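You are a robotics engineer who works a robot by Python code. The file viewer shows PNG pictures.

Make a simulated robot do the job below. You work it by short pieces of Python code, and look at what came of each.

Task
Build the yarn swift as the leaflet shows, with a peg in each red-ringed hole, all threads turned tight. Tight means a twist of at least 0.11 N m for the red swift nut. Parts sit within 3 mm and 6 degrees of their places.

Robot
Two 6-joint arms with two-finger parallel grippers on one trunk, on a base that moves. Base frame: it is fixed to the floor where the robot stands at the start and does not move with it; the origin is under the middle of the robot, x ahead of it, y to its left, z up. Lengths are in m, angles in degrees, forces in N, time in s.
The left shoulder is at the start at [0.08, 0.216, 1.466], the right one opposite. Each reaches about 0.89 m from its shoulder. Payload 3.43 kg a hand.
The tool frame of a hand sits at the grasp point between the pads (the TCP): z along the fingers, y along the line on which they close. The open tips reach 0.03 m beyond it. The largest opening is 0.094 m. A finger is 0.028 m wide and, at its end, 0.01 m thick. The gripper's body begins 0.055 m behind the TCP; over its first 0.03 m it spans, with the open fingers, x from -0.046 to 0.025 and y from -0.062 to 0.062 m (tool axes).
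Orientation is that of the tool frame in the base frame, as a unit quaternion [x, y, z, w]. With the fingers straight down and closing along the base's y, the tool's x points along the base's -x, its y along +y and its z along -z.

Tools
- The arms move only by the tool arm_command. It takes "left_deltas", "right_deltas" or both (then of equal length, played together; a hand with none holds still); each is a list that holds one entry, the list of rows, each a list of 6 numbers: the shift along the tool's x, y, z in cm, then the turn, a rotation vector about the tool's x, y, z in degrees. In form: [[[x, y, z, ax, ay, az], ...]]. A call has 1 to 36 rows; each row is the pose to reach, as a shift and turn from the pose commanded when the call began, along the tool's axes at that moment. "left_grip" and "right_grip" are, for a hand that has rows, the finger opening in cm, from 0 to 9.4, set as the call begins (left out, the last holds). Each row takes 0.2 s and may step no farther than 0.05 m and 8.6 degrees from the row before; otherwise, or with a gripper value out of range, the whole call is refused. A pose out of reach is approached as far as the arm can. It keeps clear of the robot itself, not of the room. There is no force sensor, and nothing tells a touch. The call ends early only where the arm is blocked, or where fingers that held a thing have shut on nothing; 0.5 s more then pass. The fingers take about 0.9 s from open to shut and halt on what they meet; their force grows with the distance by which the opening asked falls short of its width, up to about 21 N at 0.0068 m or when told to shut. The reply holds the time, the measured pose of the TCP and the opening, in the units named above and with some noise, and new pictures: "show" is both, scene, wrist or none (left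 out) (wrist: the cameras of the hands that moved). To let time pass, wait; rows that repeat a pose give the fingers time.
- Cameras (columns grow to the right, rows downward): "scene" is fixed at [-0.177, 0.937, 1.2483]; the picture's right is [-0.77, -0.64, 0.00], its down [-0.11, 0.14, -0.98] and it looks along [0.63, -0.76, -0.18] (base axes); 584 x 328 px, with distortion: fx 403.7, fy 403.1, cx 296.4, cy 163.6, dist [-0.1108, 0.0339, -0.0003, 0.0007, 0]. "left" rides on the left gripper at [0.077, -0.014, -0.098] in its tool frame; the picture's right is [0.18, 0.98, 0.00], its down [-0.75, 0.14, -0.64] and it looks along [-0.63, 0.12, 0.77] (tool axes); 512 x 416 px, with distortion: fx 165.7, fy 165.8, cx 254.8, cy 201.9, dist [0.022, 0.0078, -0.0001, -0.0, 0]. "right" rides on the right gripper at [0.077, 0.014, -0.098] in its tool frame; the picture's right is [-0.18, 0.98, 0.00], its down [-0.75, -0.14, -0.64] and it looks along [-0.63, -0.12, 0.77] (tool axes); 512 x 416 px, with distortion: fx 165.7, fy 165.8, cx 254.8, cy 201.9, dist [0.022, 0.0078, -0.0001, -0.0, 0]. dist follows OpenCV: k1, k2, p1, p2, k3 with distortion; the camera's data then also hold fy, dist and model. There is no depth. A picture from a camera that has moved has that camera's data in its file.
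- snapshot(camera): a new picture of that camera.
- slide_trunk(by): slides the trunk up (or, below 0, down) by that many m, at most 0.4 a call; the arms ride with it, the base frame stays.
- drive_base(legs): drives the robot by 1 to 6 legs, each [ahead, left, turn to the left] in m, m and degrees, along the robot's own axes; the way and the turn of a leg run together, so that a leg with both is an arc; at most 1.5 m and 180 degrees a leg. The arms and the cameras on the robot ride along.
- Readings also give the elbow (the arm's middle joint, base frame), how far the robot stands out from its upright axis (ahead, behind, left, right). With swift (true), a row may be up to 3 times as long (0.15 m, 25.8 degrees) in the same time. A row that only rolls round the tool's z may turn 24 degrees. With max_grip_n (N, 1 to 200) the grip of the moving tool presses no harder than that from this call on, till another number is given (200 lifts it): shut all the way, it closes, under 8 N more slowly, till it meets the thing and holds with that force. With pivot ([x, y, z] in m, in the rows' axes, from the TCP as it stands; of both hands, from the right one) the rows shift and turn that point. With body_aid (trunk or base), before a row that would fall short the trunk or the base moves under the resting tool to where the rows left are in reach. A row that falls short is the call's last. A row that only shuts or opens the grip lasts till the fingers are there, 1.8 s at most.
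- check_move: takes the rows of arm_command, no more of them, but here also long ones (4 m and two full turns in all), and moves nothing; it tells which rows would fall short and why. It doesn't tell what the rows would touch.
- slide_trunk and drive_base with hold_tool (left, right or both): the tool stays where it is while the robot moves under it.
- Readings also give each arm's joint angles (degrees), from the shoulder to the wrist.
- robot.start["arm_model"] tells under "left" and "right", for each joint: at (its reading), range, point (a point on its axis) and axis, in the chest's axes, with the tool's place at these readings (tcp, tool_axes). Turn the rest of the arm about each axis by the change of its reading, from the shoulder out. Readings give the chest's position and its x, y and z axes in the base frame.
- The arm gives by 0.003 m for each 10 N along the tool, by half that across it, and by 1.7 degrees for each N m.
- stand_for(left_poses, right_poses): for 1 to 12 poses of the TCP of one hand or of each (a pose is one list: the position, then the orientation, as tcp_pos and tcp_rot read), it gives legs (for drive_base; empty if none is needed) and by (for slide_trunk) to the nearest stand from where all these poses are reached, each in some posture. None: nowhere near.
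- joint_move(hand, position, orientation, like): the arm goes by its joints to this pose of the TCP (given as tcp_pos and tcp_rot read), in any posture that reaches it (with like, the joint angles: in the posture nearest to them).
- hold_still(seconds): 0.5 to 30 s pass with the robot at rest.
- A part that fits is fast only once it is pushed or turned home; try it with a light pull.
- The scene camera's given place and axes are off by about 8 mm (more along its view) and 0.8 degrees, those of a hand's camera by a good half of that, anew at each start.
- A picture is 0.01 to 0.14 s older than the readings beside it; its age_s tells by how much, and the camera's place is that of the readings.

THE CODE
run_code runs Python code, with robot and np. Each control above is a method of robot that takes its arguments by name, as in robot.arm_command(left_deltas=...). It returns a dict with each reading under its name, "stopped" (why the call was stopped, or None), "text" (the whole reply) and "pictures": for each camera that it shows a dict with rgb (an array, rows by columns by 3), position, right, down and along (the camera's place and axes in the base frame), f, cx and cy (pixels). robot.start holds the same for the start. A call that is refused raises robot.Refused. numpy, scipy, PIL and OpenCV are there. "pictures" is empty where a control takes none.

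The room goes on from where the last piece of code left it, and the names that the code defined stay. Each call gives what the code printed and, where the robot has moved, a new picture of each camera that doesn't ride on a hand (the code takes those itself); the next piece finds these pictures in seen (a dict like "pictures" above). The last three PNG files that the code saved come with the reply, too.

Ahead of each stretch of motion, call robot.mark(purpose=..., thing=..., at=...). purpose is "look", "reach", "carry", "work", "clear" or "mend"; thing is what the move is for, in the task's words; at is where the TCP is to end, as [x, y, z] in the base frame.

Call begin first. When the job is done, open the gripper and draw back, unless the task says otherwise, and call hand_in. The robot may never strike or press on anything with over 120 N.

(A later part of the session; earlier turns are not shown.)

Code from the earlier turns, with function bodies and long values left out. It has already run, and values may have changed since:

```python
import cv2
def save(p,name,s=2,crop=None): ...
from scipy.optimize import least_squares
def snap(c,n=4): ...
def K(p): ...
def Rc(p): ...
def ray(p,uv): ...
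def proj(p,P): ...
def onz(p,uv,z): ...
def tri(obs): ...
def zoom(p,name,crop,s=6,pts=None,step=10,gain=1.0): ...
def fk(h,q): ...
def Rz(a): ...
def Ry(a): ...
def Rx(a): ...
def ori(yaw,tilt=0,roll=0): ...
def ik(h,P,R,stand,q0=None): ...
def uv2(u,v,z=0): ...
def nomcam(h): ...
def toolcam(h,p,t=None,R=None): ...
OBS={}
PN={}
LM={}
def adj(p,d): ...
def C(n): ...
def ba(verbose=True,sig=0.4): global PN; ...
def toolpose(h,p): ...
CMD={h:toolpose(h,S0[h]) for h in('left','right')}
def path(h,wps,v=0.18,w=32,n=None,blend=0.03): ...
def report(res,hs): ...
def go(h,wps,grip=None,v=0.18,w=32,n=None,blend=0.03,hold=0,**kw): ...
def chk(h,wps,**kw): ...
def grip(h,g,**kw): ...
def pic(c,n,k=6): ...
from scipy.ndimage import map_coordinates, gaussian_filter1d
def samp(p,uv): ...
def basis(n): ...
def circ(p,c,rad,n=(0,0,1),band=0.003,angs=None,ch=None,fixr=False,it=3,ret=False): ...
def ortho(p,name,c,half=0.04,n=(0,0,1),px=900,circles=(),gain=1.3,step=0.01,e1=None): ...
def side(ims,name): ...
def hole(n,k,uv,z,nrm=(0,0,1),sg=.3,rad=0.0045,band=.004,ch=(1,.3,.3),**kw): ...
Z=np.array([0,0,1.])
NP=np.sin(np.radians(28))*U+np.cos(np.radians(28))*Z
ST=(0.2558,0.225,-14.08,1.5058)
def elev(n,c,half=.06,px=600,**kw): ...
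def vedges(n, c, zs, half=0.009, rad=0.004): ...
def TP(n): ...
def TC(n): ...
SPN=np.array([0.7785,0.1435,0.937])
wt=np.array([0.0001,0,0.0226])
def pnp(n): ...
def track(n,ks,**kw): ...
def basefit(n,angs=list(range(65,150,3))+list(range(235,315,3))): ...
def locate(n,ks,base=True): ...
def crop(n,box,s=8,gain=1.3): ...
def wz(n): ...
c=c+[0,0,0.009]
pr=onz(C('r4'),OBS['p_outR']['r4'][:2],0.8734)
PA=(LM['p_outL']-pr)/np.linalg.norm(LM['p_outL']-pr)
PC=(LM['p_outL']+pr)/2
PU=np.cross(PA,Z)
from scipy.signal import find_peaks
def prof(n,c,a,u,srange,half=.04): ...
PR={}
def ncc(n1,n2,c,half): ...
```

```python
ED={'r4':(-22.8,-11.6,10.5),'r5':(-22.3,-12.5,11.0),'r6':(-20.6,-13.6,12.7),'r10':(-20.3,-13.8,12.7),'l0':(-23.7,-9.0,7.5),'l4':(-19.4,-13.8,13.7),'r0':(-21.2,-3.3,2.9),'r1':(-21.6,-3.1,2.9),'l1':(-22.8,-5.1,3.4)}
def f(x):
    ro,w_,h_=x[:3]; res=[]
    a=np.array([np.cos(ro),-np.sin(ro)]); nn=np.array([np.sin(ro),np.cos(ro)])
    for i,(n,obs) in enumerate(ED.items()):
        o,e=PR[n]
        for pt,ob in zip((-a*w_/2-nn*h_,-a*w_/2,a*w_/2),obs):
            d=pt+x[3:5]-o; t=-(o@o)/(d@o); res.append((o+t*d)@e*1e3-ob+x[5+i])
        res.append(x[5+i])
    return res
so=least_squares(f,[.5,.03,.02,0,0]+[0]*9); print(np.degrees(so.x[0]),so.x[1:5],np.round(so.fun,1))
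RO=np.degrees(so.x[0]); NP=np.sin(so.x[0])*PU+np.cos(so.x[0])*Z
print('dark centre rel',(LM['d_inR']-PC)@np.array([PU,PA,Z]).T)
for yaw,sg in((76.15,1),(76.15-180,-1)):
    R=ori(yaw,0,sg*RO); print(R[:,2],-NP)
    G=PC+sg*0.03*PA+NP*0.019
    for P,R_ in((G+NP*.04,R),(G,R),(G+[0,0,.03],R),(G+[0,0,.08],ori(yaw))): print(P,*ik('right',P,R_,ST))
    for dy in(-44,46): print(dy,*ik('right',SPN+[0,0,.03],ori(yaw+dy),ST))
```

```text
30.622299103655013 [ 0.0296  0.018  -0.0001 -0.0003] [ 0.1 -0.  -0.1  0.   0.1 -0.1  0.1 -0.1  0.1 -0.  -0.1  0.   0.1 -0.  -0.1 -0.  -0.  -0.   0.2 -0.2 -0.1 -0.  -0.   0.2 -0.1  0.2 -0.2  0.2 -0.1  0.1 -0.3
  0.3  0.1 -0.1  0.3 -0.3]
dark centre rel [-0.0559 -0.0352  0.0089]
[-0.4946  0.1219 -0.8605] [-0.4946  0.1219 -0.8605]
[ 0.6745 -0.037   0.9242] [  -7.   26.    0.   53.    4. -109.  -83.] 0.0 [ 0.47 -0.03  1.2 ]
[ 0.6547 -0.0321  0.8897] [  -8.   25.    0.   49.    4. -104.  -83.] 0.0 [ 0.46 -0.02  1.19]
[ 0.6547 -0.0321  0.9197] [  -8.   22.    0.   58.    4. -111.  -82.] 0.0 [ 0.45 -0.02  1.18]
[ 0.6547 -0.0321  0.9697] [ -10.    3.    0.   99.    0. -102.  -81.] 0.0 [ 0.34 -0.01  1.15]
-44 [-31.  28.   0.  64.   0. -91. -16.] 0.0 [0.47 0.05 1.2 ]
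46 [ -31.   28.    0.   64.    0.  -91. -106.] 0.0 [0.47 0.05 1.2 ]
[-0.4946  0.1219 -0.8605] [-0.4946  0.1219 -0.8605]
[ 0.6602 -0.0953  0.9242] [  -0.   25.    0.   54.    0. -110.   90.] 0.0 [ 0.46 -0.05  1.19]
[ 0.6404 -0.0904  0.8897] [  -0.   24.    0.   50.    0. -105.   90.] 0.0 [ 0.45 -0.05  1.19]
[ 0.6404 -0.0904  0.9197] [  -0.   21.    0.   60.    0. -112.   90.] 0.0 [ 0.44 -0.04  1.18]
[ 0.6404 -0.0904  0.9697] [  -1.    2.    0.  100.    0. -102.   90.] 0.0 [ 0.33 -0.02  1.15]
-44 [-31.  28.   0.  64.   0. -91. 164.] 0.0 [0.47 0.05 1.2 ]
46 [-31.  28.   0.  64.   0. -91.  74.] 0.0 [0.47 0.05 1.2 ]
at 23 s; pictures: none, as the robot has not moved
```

```python
BL,BR=LM['leafBL'],LM['leafBR']; eb=(BL-BR); eb[2]=0; eb/=np.linalg.norm(eb); nb=np.cross(eb,Z)
o,d=ray(C('s0'),(145,134.5)); TL=o+d*((BL-o)@eb)/(d@eb); print(TL,(TL-BL)@nb,(TL-BL)[2])
o,d=ray(C('s1'),(240.3,126.3)); TR=o+d*((BR-o)@eb)/(d@eb); print(TR,(TR-BR)@nb,(TR-BR)[2], tri([(C('s1'),(240.3,126.3)),(C('l0'),(20,360))]))
k=(TL-BL)@nb/(TL-BL)[2]
for z in(.91,.928):
  a=BL+nb*k*(z-BL[2]); b=BR+nb*k*(z-BR[2]); L=np.linspace(a,b,400)[:,:2]-SPN[:2]; out=[]
  for th in range(20,52,3):
    m=[]
    for t in(th,th+90):
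        q=L@Rz(t)[:2,:2]; dd=np.maximum(abs(q)-[.275,.015],0); m.append(int(np.linalg.norm(dd,axis=1).min()*1e3))
    out.append((th,*m))
  print(z,out)
```

```text
[1.0908 0.2107 1.1052] 0.15192885756598865 0.26089238286413996
[ 1.0496 -0.2014  1.1035] 0.1474834700308696 0.26053788747461315 (array([ 1.0517, -0.2035,  1.1029]), [0.0004, 0.0004])
0.91 [(20, 0, 61), (23, 0, 49), (26, 2, 37), (29, 13, 25), (32, 24, 14), (35, 35, 3), (38, 46, 0), (41, 57, 0), (44, 67, 0), (47, 77, 0), (50, 87, 0)]
0.928 [(20, 0, 72), (23, 0, 59), (26, 8, 47), (29, 19, 35), (32, 31, 24), (35, 42, 13), (38, 53, 3), (41, 64, 0), (44, 75, 0), (47, 86, 0), (50, 96, 0)]
at 23 s; pictures: none, as the robot has not moved
```

```python
c=CMD['right'][0].copy(); c[2]=0.9358
res=go('right',[(c,None)],n=1)
robot.mark(purpose='clear',thing='yellow washer',at=[0.779,0.144,0.985])
res=grip('right',5.7)
PC=PC+[0,0,-0.0003]
RP=ori(76.15,0,RO); G=PC+0.030*PA+NP*0.0222
robot.mark(purpose='reach',thing='pale arm',at=list(G))
wps=[((0.779,0.1445,0.995),None),(G+NP*0.075,ori(72,0,18)),(G+NP*0.03,RP)]
chk('right',wps,v=0.2,w=36)
res=go('right',wps,v=0.2,w=36)
r14=pic('right','r14'); l14=pic('left','l14'); s14=pic('scene','s14')
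zoom(r14,'a.png',(0,0,512,300),2.6,step=20,pts=proj(r14,list(LM.values())))
side([elev(n,SPN-[0,0,.025],.05,px=600) for n in('s14','l14')],'c.png')
```

```text
right t 23.1 cmd [0.7791 0.1445 0.9358] read-cmd [ 0.4 -0.7 -1.2] cam-cmd [-0.1 -0.7  0.9] rot [ 0.04 -0.12 -0.17] w 0.0493 q [-30.5, 28.9, 0.0, 55.8, 0.0, -84.5, 5.7] chest 1.5076 STOP: None
right t 24.1 cmd [0.7791 0.1445 0.9358] read-cmd [-1.1 -2.8 -0.8] cam-cmd [-2.  -2.4 -1.1] rot [ 0.06 -0.08 -0.31] w 0.0572 q [-30.5, 28.8, 0.0, 55.8, 0.0, -84.5, 5.7] chest 1.5075 STOP: None
15 every row is in reach
right t 27.4 cmd [ 0.6712 -0.0362  0.918 ] read-cmd [-1.1 -0.1 -0.9] cam-cmd [ 0.1 -0.   0. ] rot [-0.02 -0.2   0.  ] w 0.0572 q [-7.4, 26.1, 0.0, 51.8, 3.9, -108.0, -82.7] chest 1.5075 STOP: None
at 27 s; pictures: scene, a.png, c.png
```

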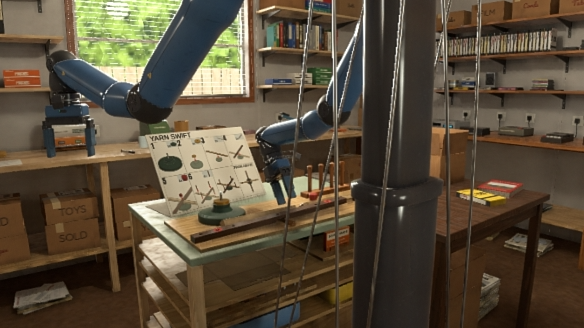

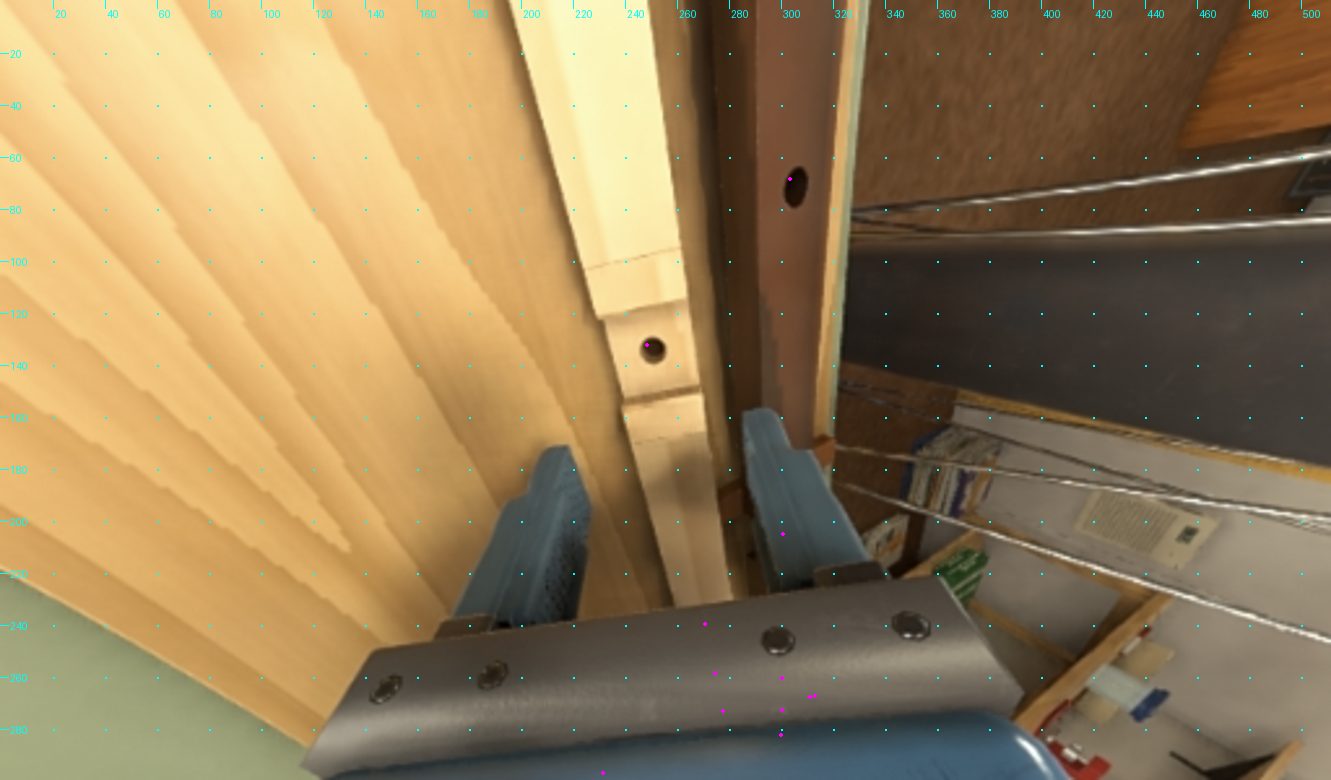

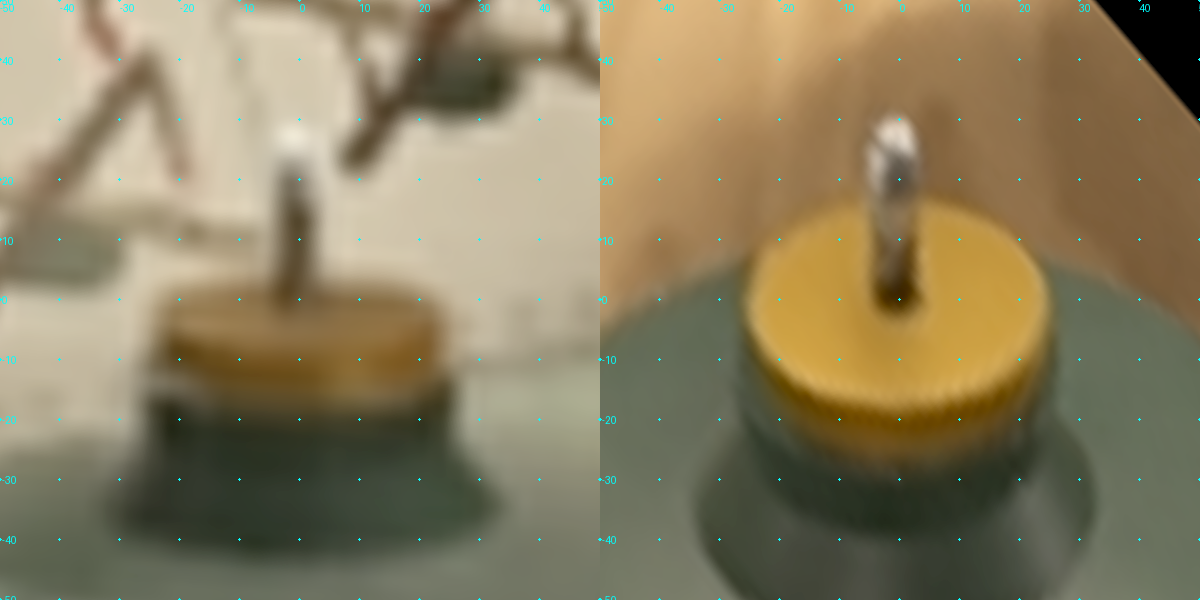

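```python
hole('r14','p_c',(250.8,134.3),.8652,NP,sg=.2); hole('r14','d_inR',(305.7,71.7),.8824,sg=.2)
import time; t0=time.time()
ba(['wash','base_c','p_inL','p_outL','p_c','d_inR','d_c']); print(time.time()-t0)
print({n:(np.round(PN[n][:3]*1e3,1),np.round(np.degrees(PN[n][3:]),2)) for n in PN if n[0]=='r'})
P,R=TP('r14'); print(P-CMD['right'][0],R.T@(LM['p_c']-P), R.T@PA,R.T@NP)
ortho(TC('r14'),'a.png',(0.03,0,0.0522),half=.06,n=(0,0,-1),px=1000)
```

```text
r14 p_c [ 0.632  -0.0545  0.8652] 0.0046 [250.75, 134.52] 0.06
r14 d_inR [ 0.5737 -0.0767  0.8824] 0.00478 [305.83, 71.81] 0.06
scene [ 2.   2.6 -6.8] [0.09 0.28 0.68] sd [3.2 3.5 2.6] [0.16 0.14 0.14]
left [ 2.3 -1.9  2.9] [-0.01 -0.05 -0.07] sd [0.5 0.6 0.9] [0.15 0.11 0.09]
right [ 1.2  0.2 -1.8] [ 0.25 -0.27  0.54] sd [0.5 0.5 0.7] [0.18 0.13 0.11]
d_c [0.6122 0.0654 0.8779] [0.6 0.6 0.8] {'s0': 0.1, 'l0': 0.2, 'r0': 0.1, 'l1': 0.2}
d_inR [ 0.5754 -0.0792  0.883 ] [0.5 0.5 0.7] {'s0': 0.3, 'l0': 0.1, 'r0': 0.2, 'l1': 0.1, 'r1': 0.2, 'r4': 0.1, 'r14': 0.1}
wash [ 0.4774 -0.3569  0.8606] [1.  0.6 1.6] {'s0': 0.2, 'r0': 0.2, 'r1': 0.0, 'r2': 0.0}
p_inL [0.6741 0.0871 0.8743] [0.5 0.5 0.9] {'r4': 0.1, 'l0': 0.2, 'r5': 0.1, 'r6': 0.1}
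p_c [ 0.6334 -0.0573  0.8661] [0.5 0.5 0.8] {'r4': 0.1, 'l0': 0.0, 'r14': 0.0}
p_outL [0.6981 0.1837 0.8743] [0.5 0.4 0.8] {'l0': 0.3, 'l4': 0.0, 'r5': 0.0, 'l5': 0.0, 'r6': 0.1, 'l6': 0.1, 'r8': 0.0, 'r9': 0.0, 'r10': 0.1, 'r12': 0.0, 'r13': 0.1}
base_c [0.7785 0.1434 0.8713] [0.6 0.4 0.9] {'r5': 0.1, 'l0': 0.1, 'l4': 0.2, 'l5': 0.1, 'r6': 0.1, 'r8': 0.1, 'r9': 0.1, 'r10': 0.3, 'r12': 0.1, 'r13': 0.3}
3.778076410293579
{'r0': (array([-0.1,  0.5,  0. ]), array([-0.04, -0.05,  0.01])), 'r1': (array([-0.1,  0.1, -0. ]), array([-0.01, -0.04,  0.03])), 'r10': (array([ 0.2, -0.1,  0.7]), array([-0.01,  0.01,  0.01])), 'r12': (array([ 0. , -0. ,  0.2]), array([-0., -0.,  0.])), 'r13': (array([-0.1,  0.4, -0.6]), array([-0.03, -0.01, -0.01])), 'r14': (array([-1.3, -0.7, -0.2]), array([ 0.07, -0.08, -0.07])), 'r2': (array([0.6, 0.2, 0. ]), array([-0.01,  0.05,  0.01])), 'r4': (array([ 0.2,  0.2, -0.1]), array([-0.04,  0.03,  0.03])), 'r5': (array([0. , 0.3, 0.2]), array([-0.03,  0.04, -0.  ])), 'r6': (array([ 0.2, -1. , -0.8]), array([ 0.16, -0.04,  0.07])), 'r8': (array([ 0.3,  0.1, -0.2]), array([0.  , 0.02, 0.02])), 'r9': (array([-0.6, -1. , -0.3]), array([ 0.09, -0.05, -0.04]))}
[ 0.0008 -0.0013 -0.001 ] [0.0284 0.0025 0.0605] [-1.     -0.0003 -0.0011] [ 0.0012 -0.0051 -1.    ]
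at 27 s; pictures: a.png
```

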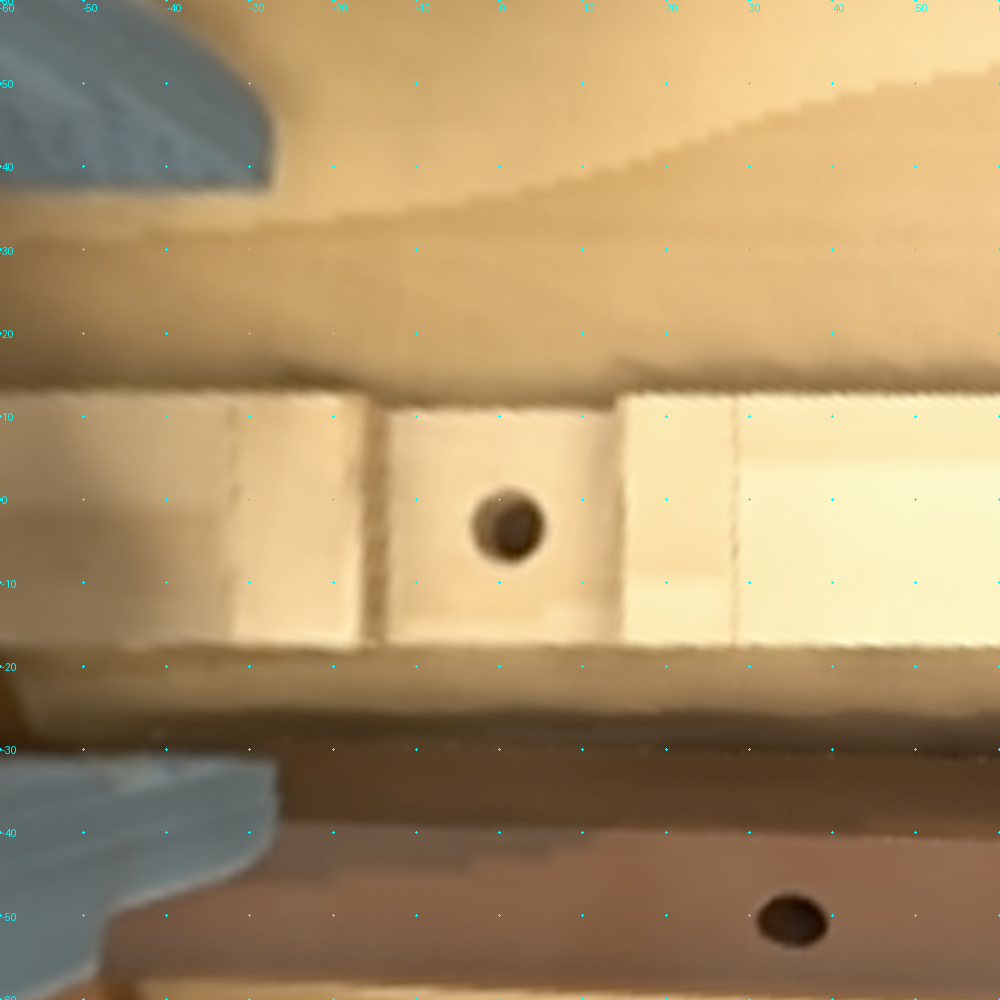

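```python
P,R=CMD['right']
res=go('right',[(P+R@[-.0014,.0024,.012],None),(P+R@[-.0014,.0024,.0292],None)],grip=3.65,v=0.03)
r15=pic('right','r15')
print(circ(TC('r15'),(.03,0,.0315),.0046,n=(0,0,-1),band=.004,ch=(1,.3,.3)))
res=grip('right',0)
r16=pic('right','r16'); l16=pic('left','l16'); s16=pic('scene','s16')
print(circ(TC('r16'),(.03,0,.0315),.0046,n=(0,0,-1),band=.004,ch=(1,.3,.3)))
side([ortho(TC(n),None,(0.03,0,0.0222),half=.06,n=(0,0,-1),px=680) for n in('r15','r16')],'a.png')
side([crop(n,(0,20,130,200),5) for n in('l14','l16')],'b.png')
```

```text
right t 29.0 cmd [ 0.6551 -0.0308  0.8941] read-cmd [-1.1 -0.8 -1.5] cam-cmd [-1.2 -1.4 -0.6] rot [ 0.03 -0.2  -0.04] w 0.0362 q [-7.7, 24.3, 0.0, 50.1, 4.0, -104.5, -82.5] chest 1.5075 STOP: None
(array([ 0.0295, -0.0001,  0.0315]), np.float64(0.00462), (np.float64(246.66), np.float64(145.74)), 0.05)
right t 29.8 cmd [ 0.6551 -0.0308  0.8941] read-cmd [-1.1 -0.8 -1.7] cam-cmd [-1.1 -1.5 -0.8] rot [ 0.03 -0.19 -0.04] w 0.0298 q [-7.7, 24.4, 0.0, 49.9, 4.0, -104.5, -82.5] chest 1.5056 STOP: None
(array([ 0.0295, -0.0001,  0.0315]), np.float64(0.00462), (np.float64(246.66), np.float64(145.77)), 0.06)
at 30 s; pictures: scene, a.png, b.png
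```

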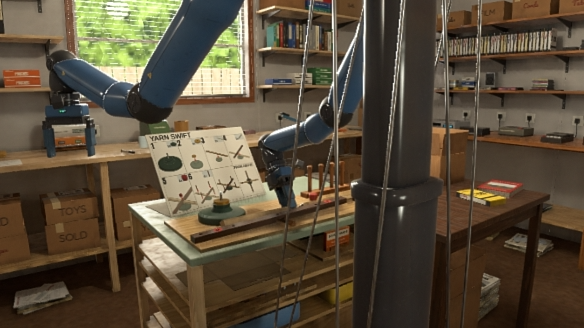

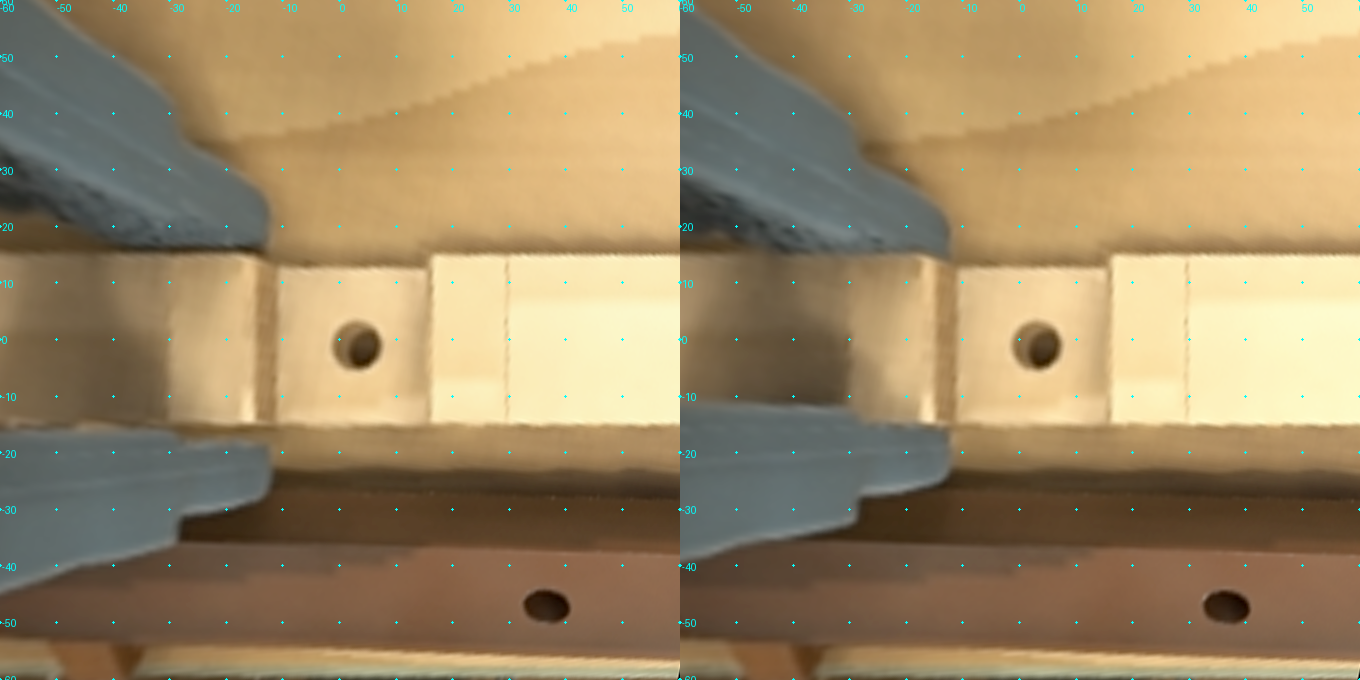

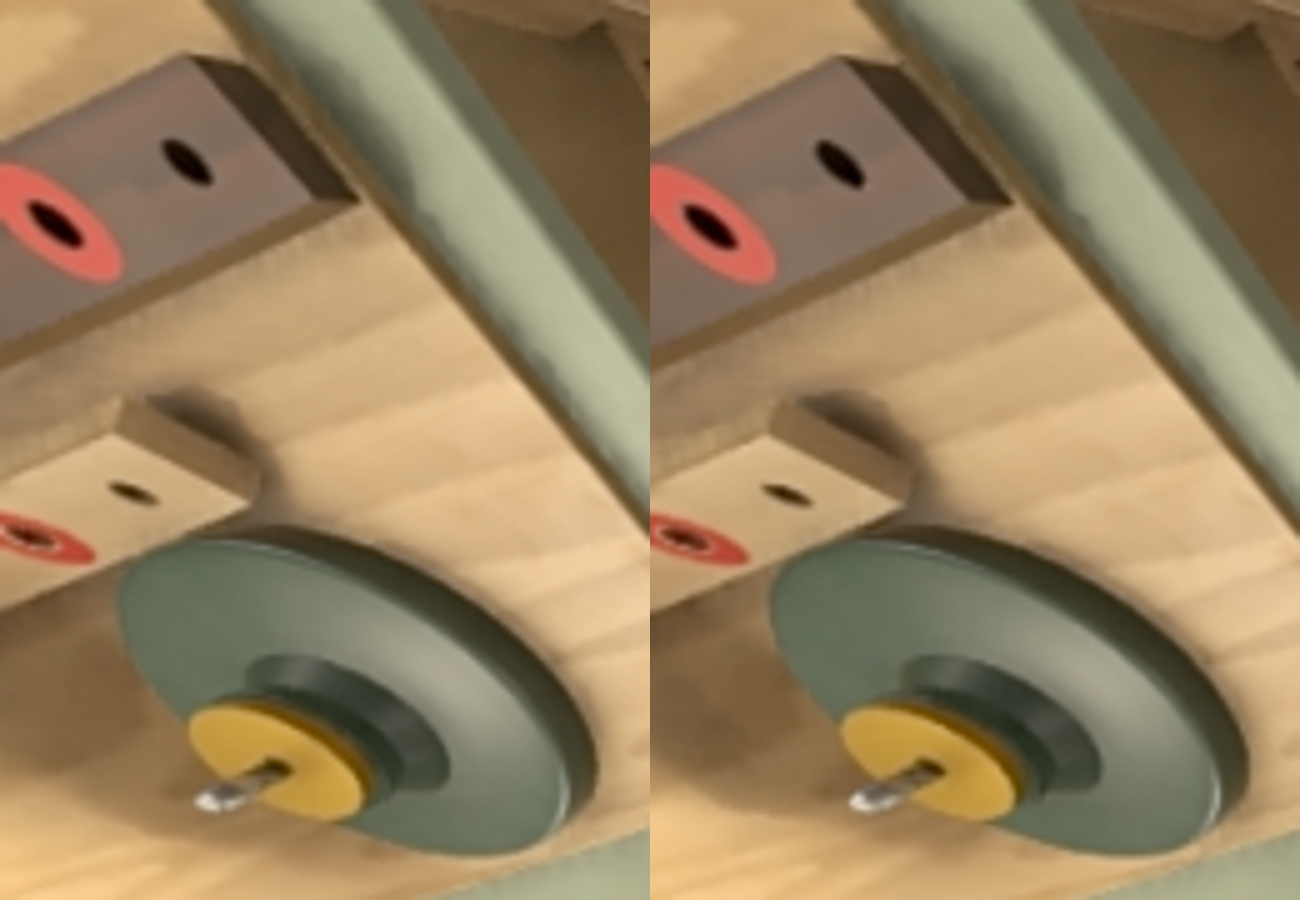

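```python
robot.mark(purpose='carry',thing='pale arm',at=[0.804,0.158,0.951])
P,R=CMD['right']; t=np.array([0,0,.0315]); c0=P+R@t
def at(c,R,t): return (np.array(c)-R@np.array(t),R)
wps=[at(c0+[0,0,.022]-.003*PU,ori(76.15,0,28),t),at(c0+[0,0,.06]-.002*PU,ori(76.15,0,13),t),at(c0+[0,0,.102],ori(76.15),t)]
chk('right',wps,v=.1)
res=go('right',wps,v=0.1)
r17=pic('right','r17'); l17=pic('left','l17'); s17=pic('scene','s17')
print(circ(TC('r17'),(.03,0,.0315),.0046,n=(0,0,-1),band=.004,ch=(1,.3,.3)))
P,R=CMD['right']
def barpts(c,R):  # c: middle of the bar
    return np.array([c+R@[x,y,z] for x in(-.275,-.2,-.1,.1,.2,.275) for y in(-.015,.015) for z in(-.009,.009)])
bp=barpts(P+R@[.0295,0,.0315],R)
zoom(s17,'a.png',(190,130,370,250),7,pts=proj(s17,bp))
zoom(r17,'b.png',(0,0,512,300),2.6,step=20)
side([ortho(TC(n),None,(0.06,0,0.0222),half=.07,n=(0,0,-1),px=680) for n in('r16','r17')],'c.png')
```

```text
8 every row is in reach
right t 31.8 cmd [ 0.6395 -0.0269  1.0005] read-cmd [-2.7 -2.9  0. ] cam-cmd [-3.  -1.6  0.7] rot [ 0.01 -0.12 -0.  ] w 0.0298 q [-10.2, 1.1, 0.0, 106.5, -0.1, -107.5, -80.0] chest 1.5056 STOP: None
(array([ 0.0298, -0.0002,  0.0315]), np.float64(0.00472), (np.float64(246.47), np.float64(145.47)), 0.07)
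at 32 s; pictures: scene, a.png, b.png, c.png
```

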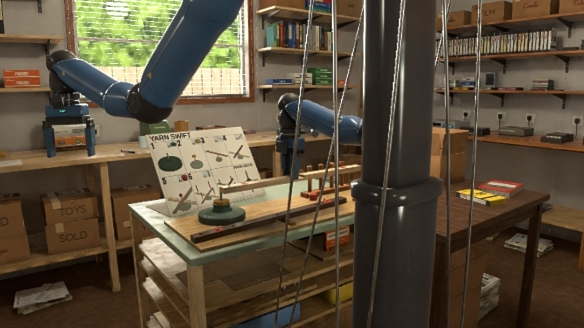

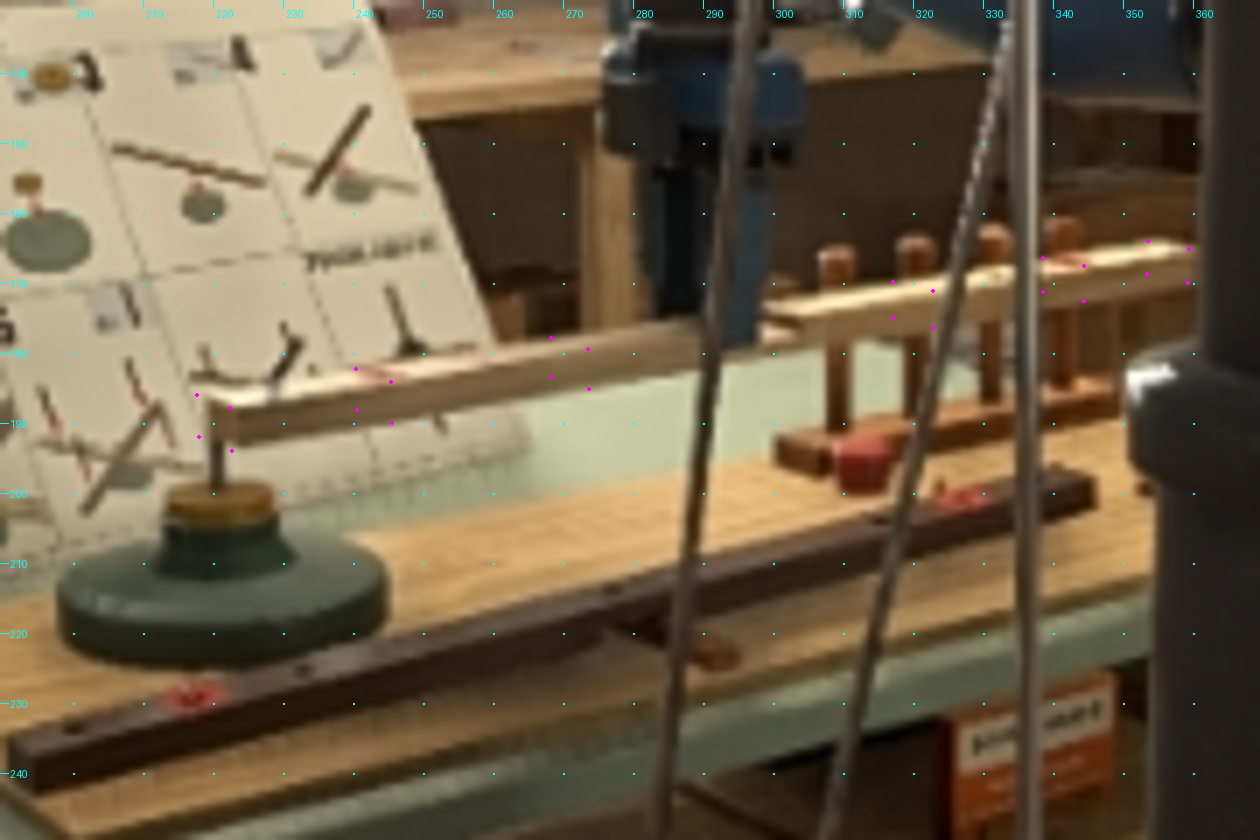

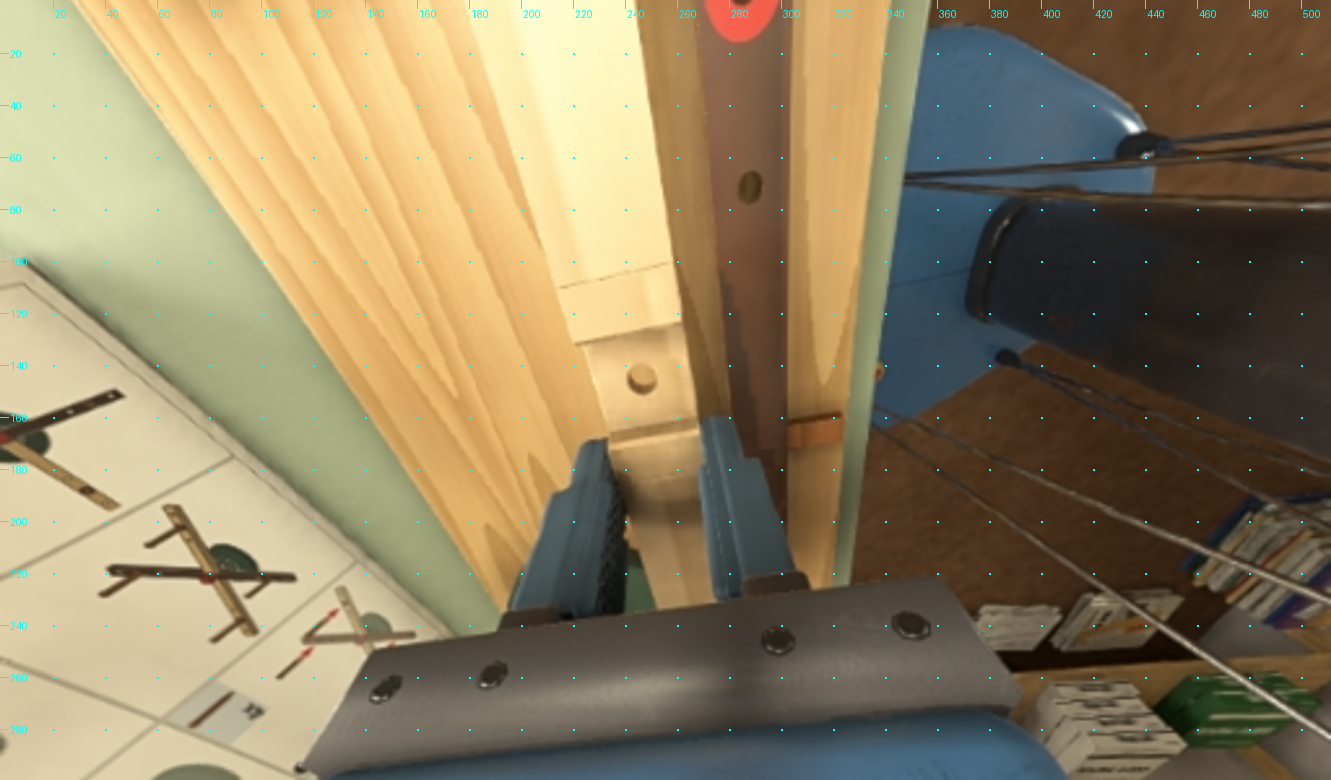

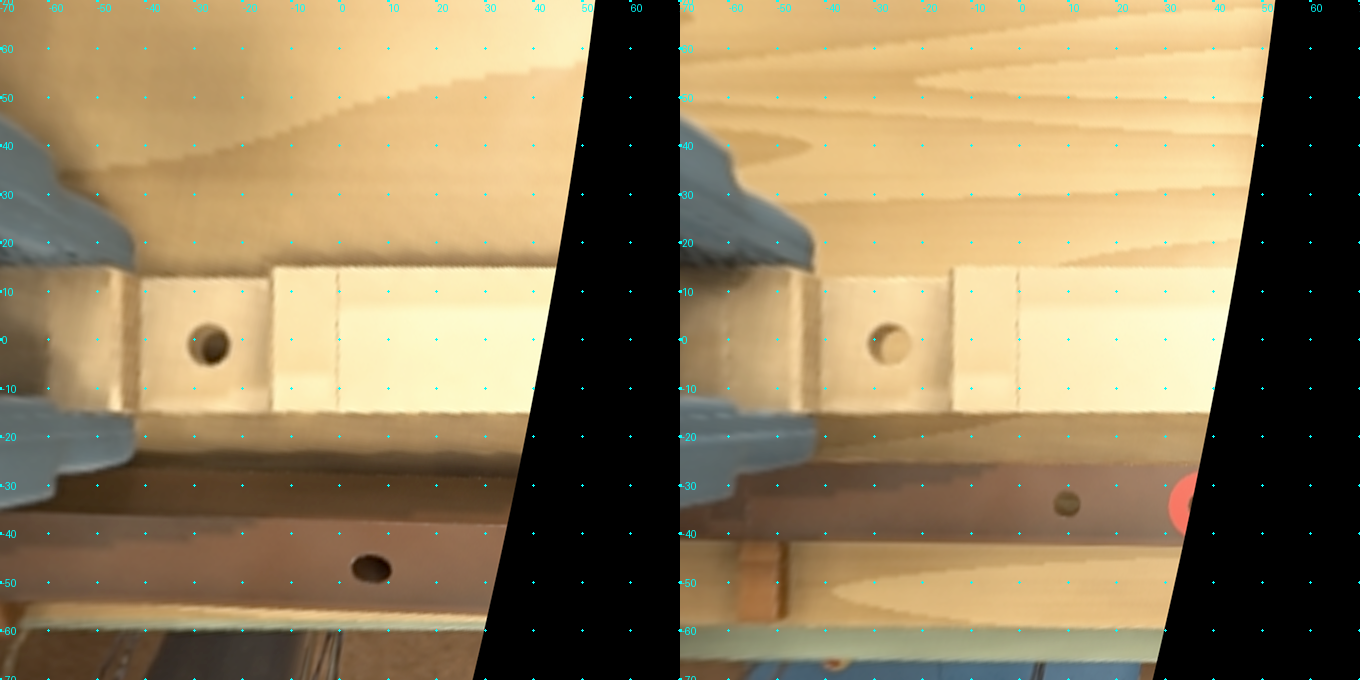

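```python
SPN=np.array([0.7787,0.1437,0.940]); ht=np.array([.0296,0,.0405]); RA=ori(30.5)
wps=[at(SPN+[0.001,0.001,.009],RA,ht)]
res=go('right',wps,v=0.16,w=28)
r18=pic('right','r18'); l18=pic('left','l18'); s18=pic('scene','s18')
print(circ(TC('r18'),(.03,0,.0315),.0046,n=(0,0,-1),band=.003))
P,R=CMD['right']
zoom(s18,'a.png',(140,130,320,250),7,pts=proj(s18,barpts(P+R@[.0295,0,.0315],R)))
zoom(r18,'b.png',(130,20,380,250),5,step=20)
side([elev(n,SPN,.05) for n in('s18','l18')],'c.png')
```

```text
right t 34.5 cmd [0.8052 0.1597 0.9895] read-cmd [-0.8 -2.3 -0.3] cam-cmd [-0.8 -1.2  0.8] rot [ 0.12 -0.2  -0.14] w 0.0298 q [-31.2, 33.5, 0.0, 57.8, 0.1, -91.0, -13.2] chest 1.5056 STOP: None
(array([ 0.0295, -0.0003,  0.0315]), np.float64(0.00462), (np.float64(246.43), np.float64(145.83)), 0.05)
at 34 s; pictures: scene, a.png, b.png, c.png
```

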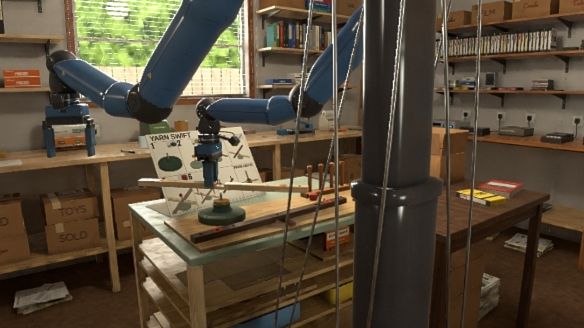

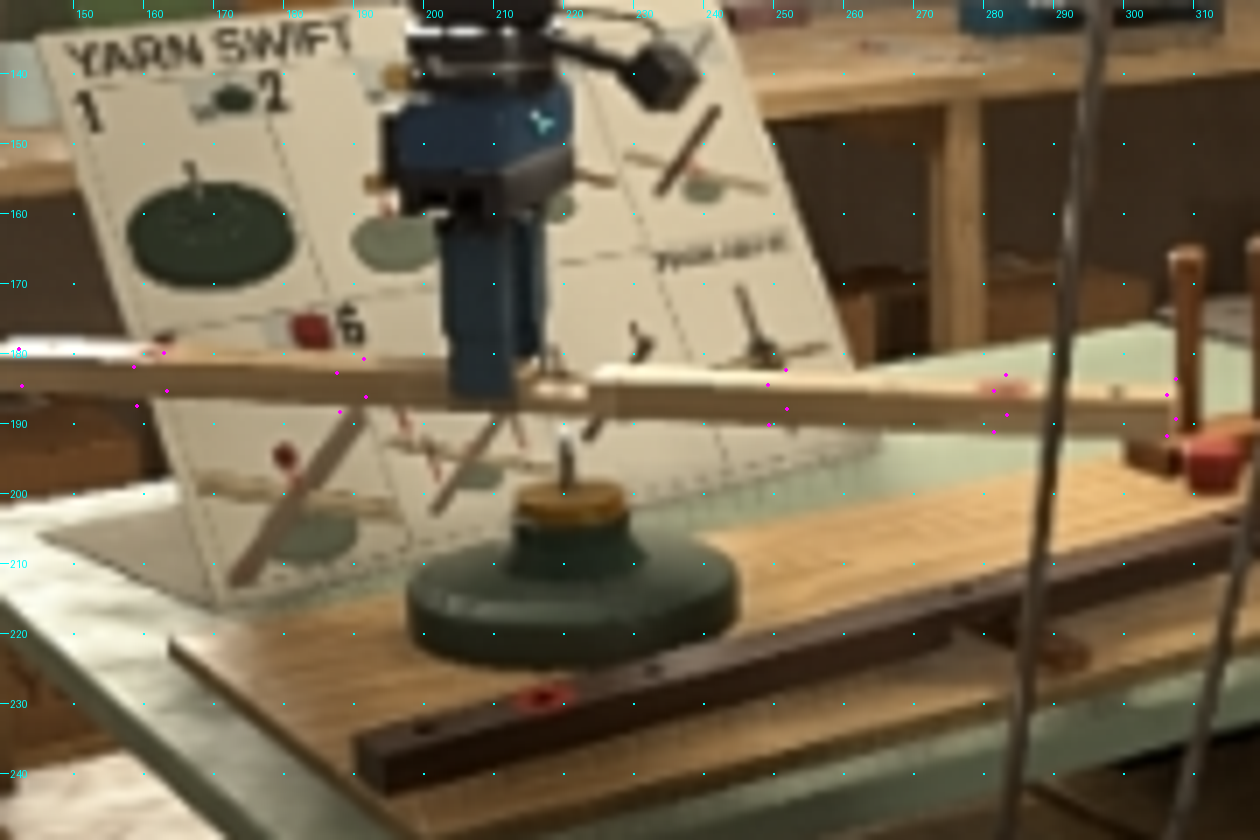

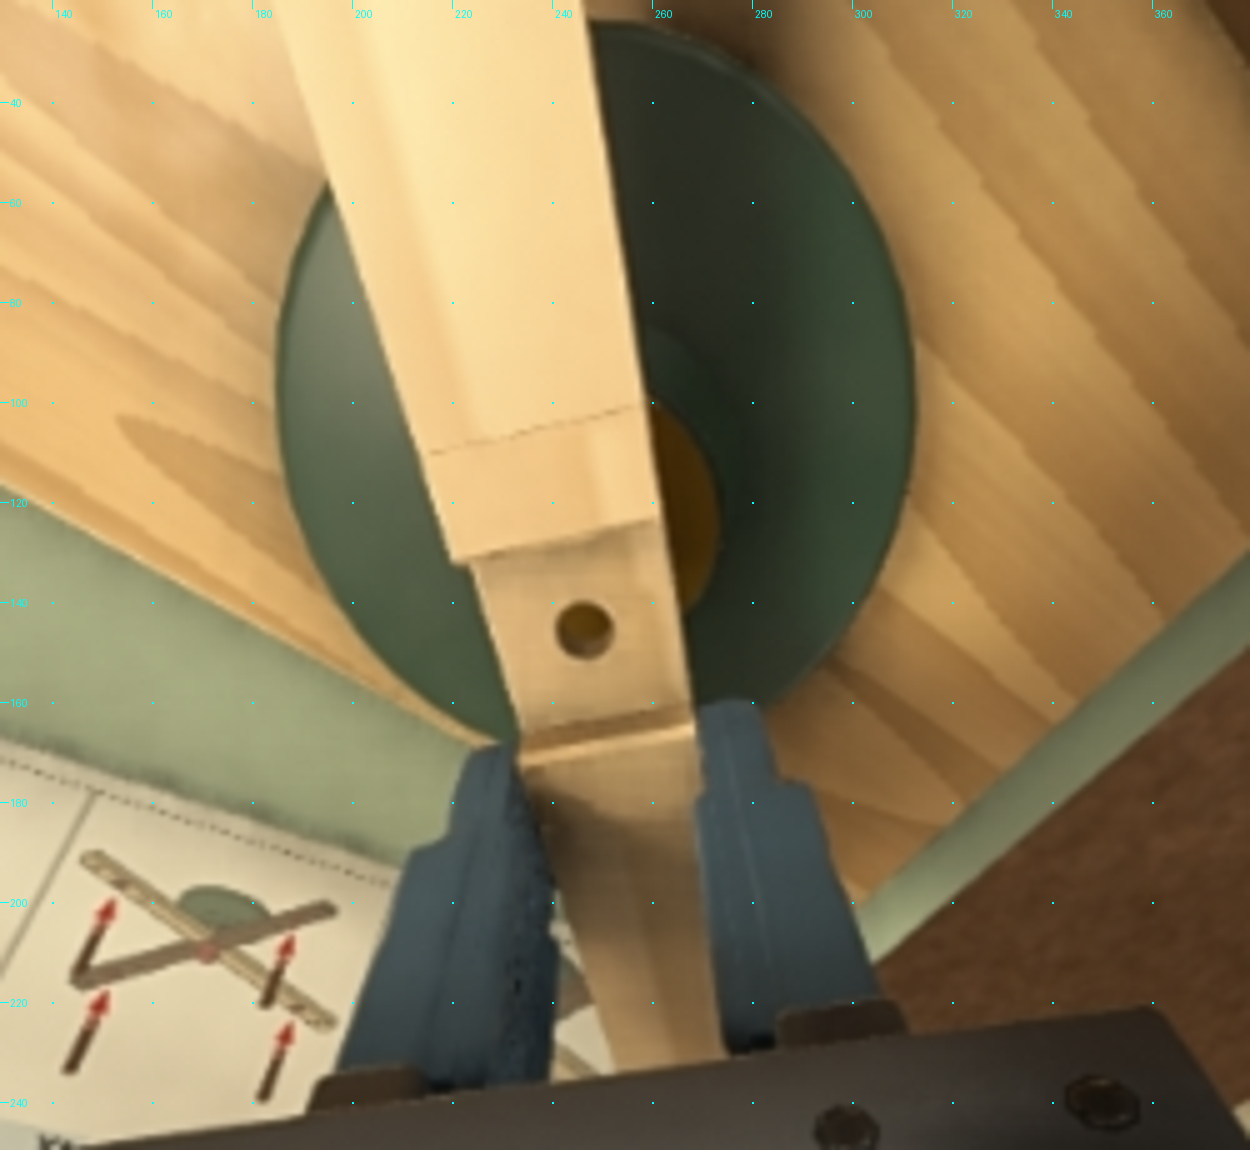

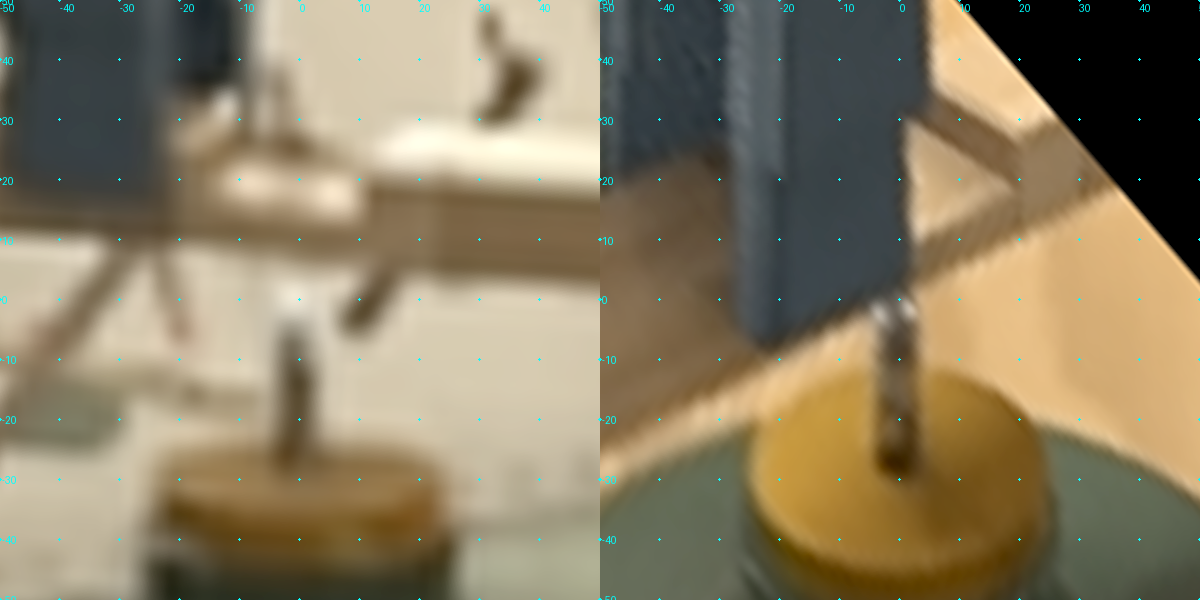

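```python
def basefit(n,angs=None,yaw=None):
    if angs is None:
        yaw=np.degrees(np.arctan2(*(-TP(n)[1][[1,0],0]))); angs=[yaw+a for a in list(range(50,150,3))+list(range(230,315,3))]
    return circ(C(n),LM['base_c'],0.074,angs=angs,band=.004)
o=basefit('r18'); print(o, LM['base_c'])
P,R=TP('r18'); print(P+R@ht-o[0], P+R@ht-LM['base_c'])
OBS['base_c']['r18']=o[2]+(.2,); pnp('r18'); P,R=TP('r18'); print(P+R@ht-LM['base_c'])
for n in('r8','r9','r12','r13'):
    P,R=TP(n); print(n,P+R@[-.0001,-.0001,.025]-LM['base_c'], P+R@[-.0001,-.0001,.025]-basefit(n)[0])
ortho(C('r18'),'a.png',LM['base_c'],half=.09,px=900,circles=[.074])
```

```text
(array([0.7784, 0.1434, 0.8713]), np.float64(0.07408), (np.float64(249.2), np.float64(117.01)), 0.08) [0.7785 0.1434 0.8713]
[0.0006 0.0002 0.0784] [0.0005 0.0002 0.0784]
pnp r18 [-0.  0.  0.] [-0.01 -0.   -0.  ] [-0.  0.]
[0.0006 0.0002 0.0784]
r8 [ 0.0004 -0.0002  0.038 ] [ 0.0005 -0.0002  0.038 ]
r9 [0.0008 0.     0.0405] [ 0.0008 -0.      0.0405]
r12 [ 0.0007 -0.0003  0.0398] [ 0.0006 -0.0003  0.0398]
r13 [0.0003 0.0004 0.0418] [0.001  0.0003 0.0418]
at 34 s; pictures: a.png
```

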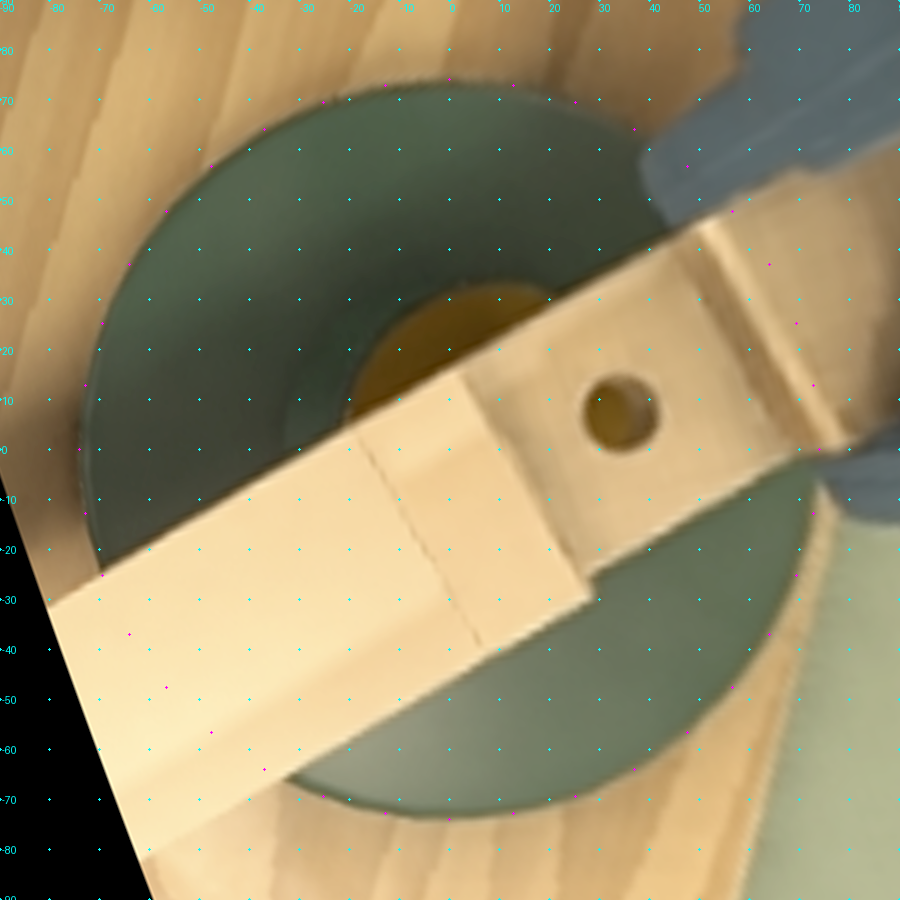

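```python
c=CMD['right'][0]+[-.0003,-.0001,0]
res=go('right',[(c+[0,0,-.018],None)],v=0.025)
r19=pic('right','r19'); l19=pic('left','l19'); s19=pic('scene','s19')
print(basefit('r19'))
side([crop(n,(205,95,285,195),8) for n in('r18','r19')],'a.png')
side([elev(n,SPN,.05) for n in('s19','l19')],'c.png')
```

```text
right t 35.9 cmd [0.8049 0.1596 0.9715] read-cmd [ 0.6 -1.9 -0.7] cam-cmd [ 0.4 -1.8 -1.1] rot [ 0.05 -0.2  -0.18] w 0.0298 q [-31.2, 34.1, 0.0, 53.4, 0.1, -87.3, -13.2] chest 1.5056 STOP: None
(array([0.7788, 0.1428, 0.8713]), np.float64(0.07353), (np.float64(249.03), np.float64(121.17)), 0.11)
at 36 s; pictures: scene, a.png, c.png
```

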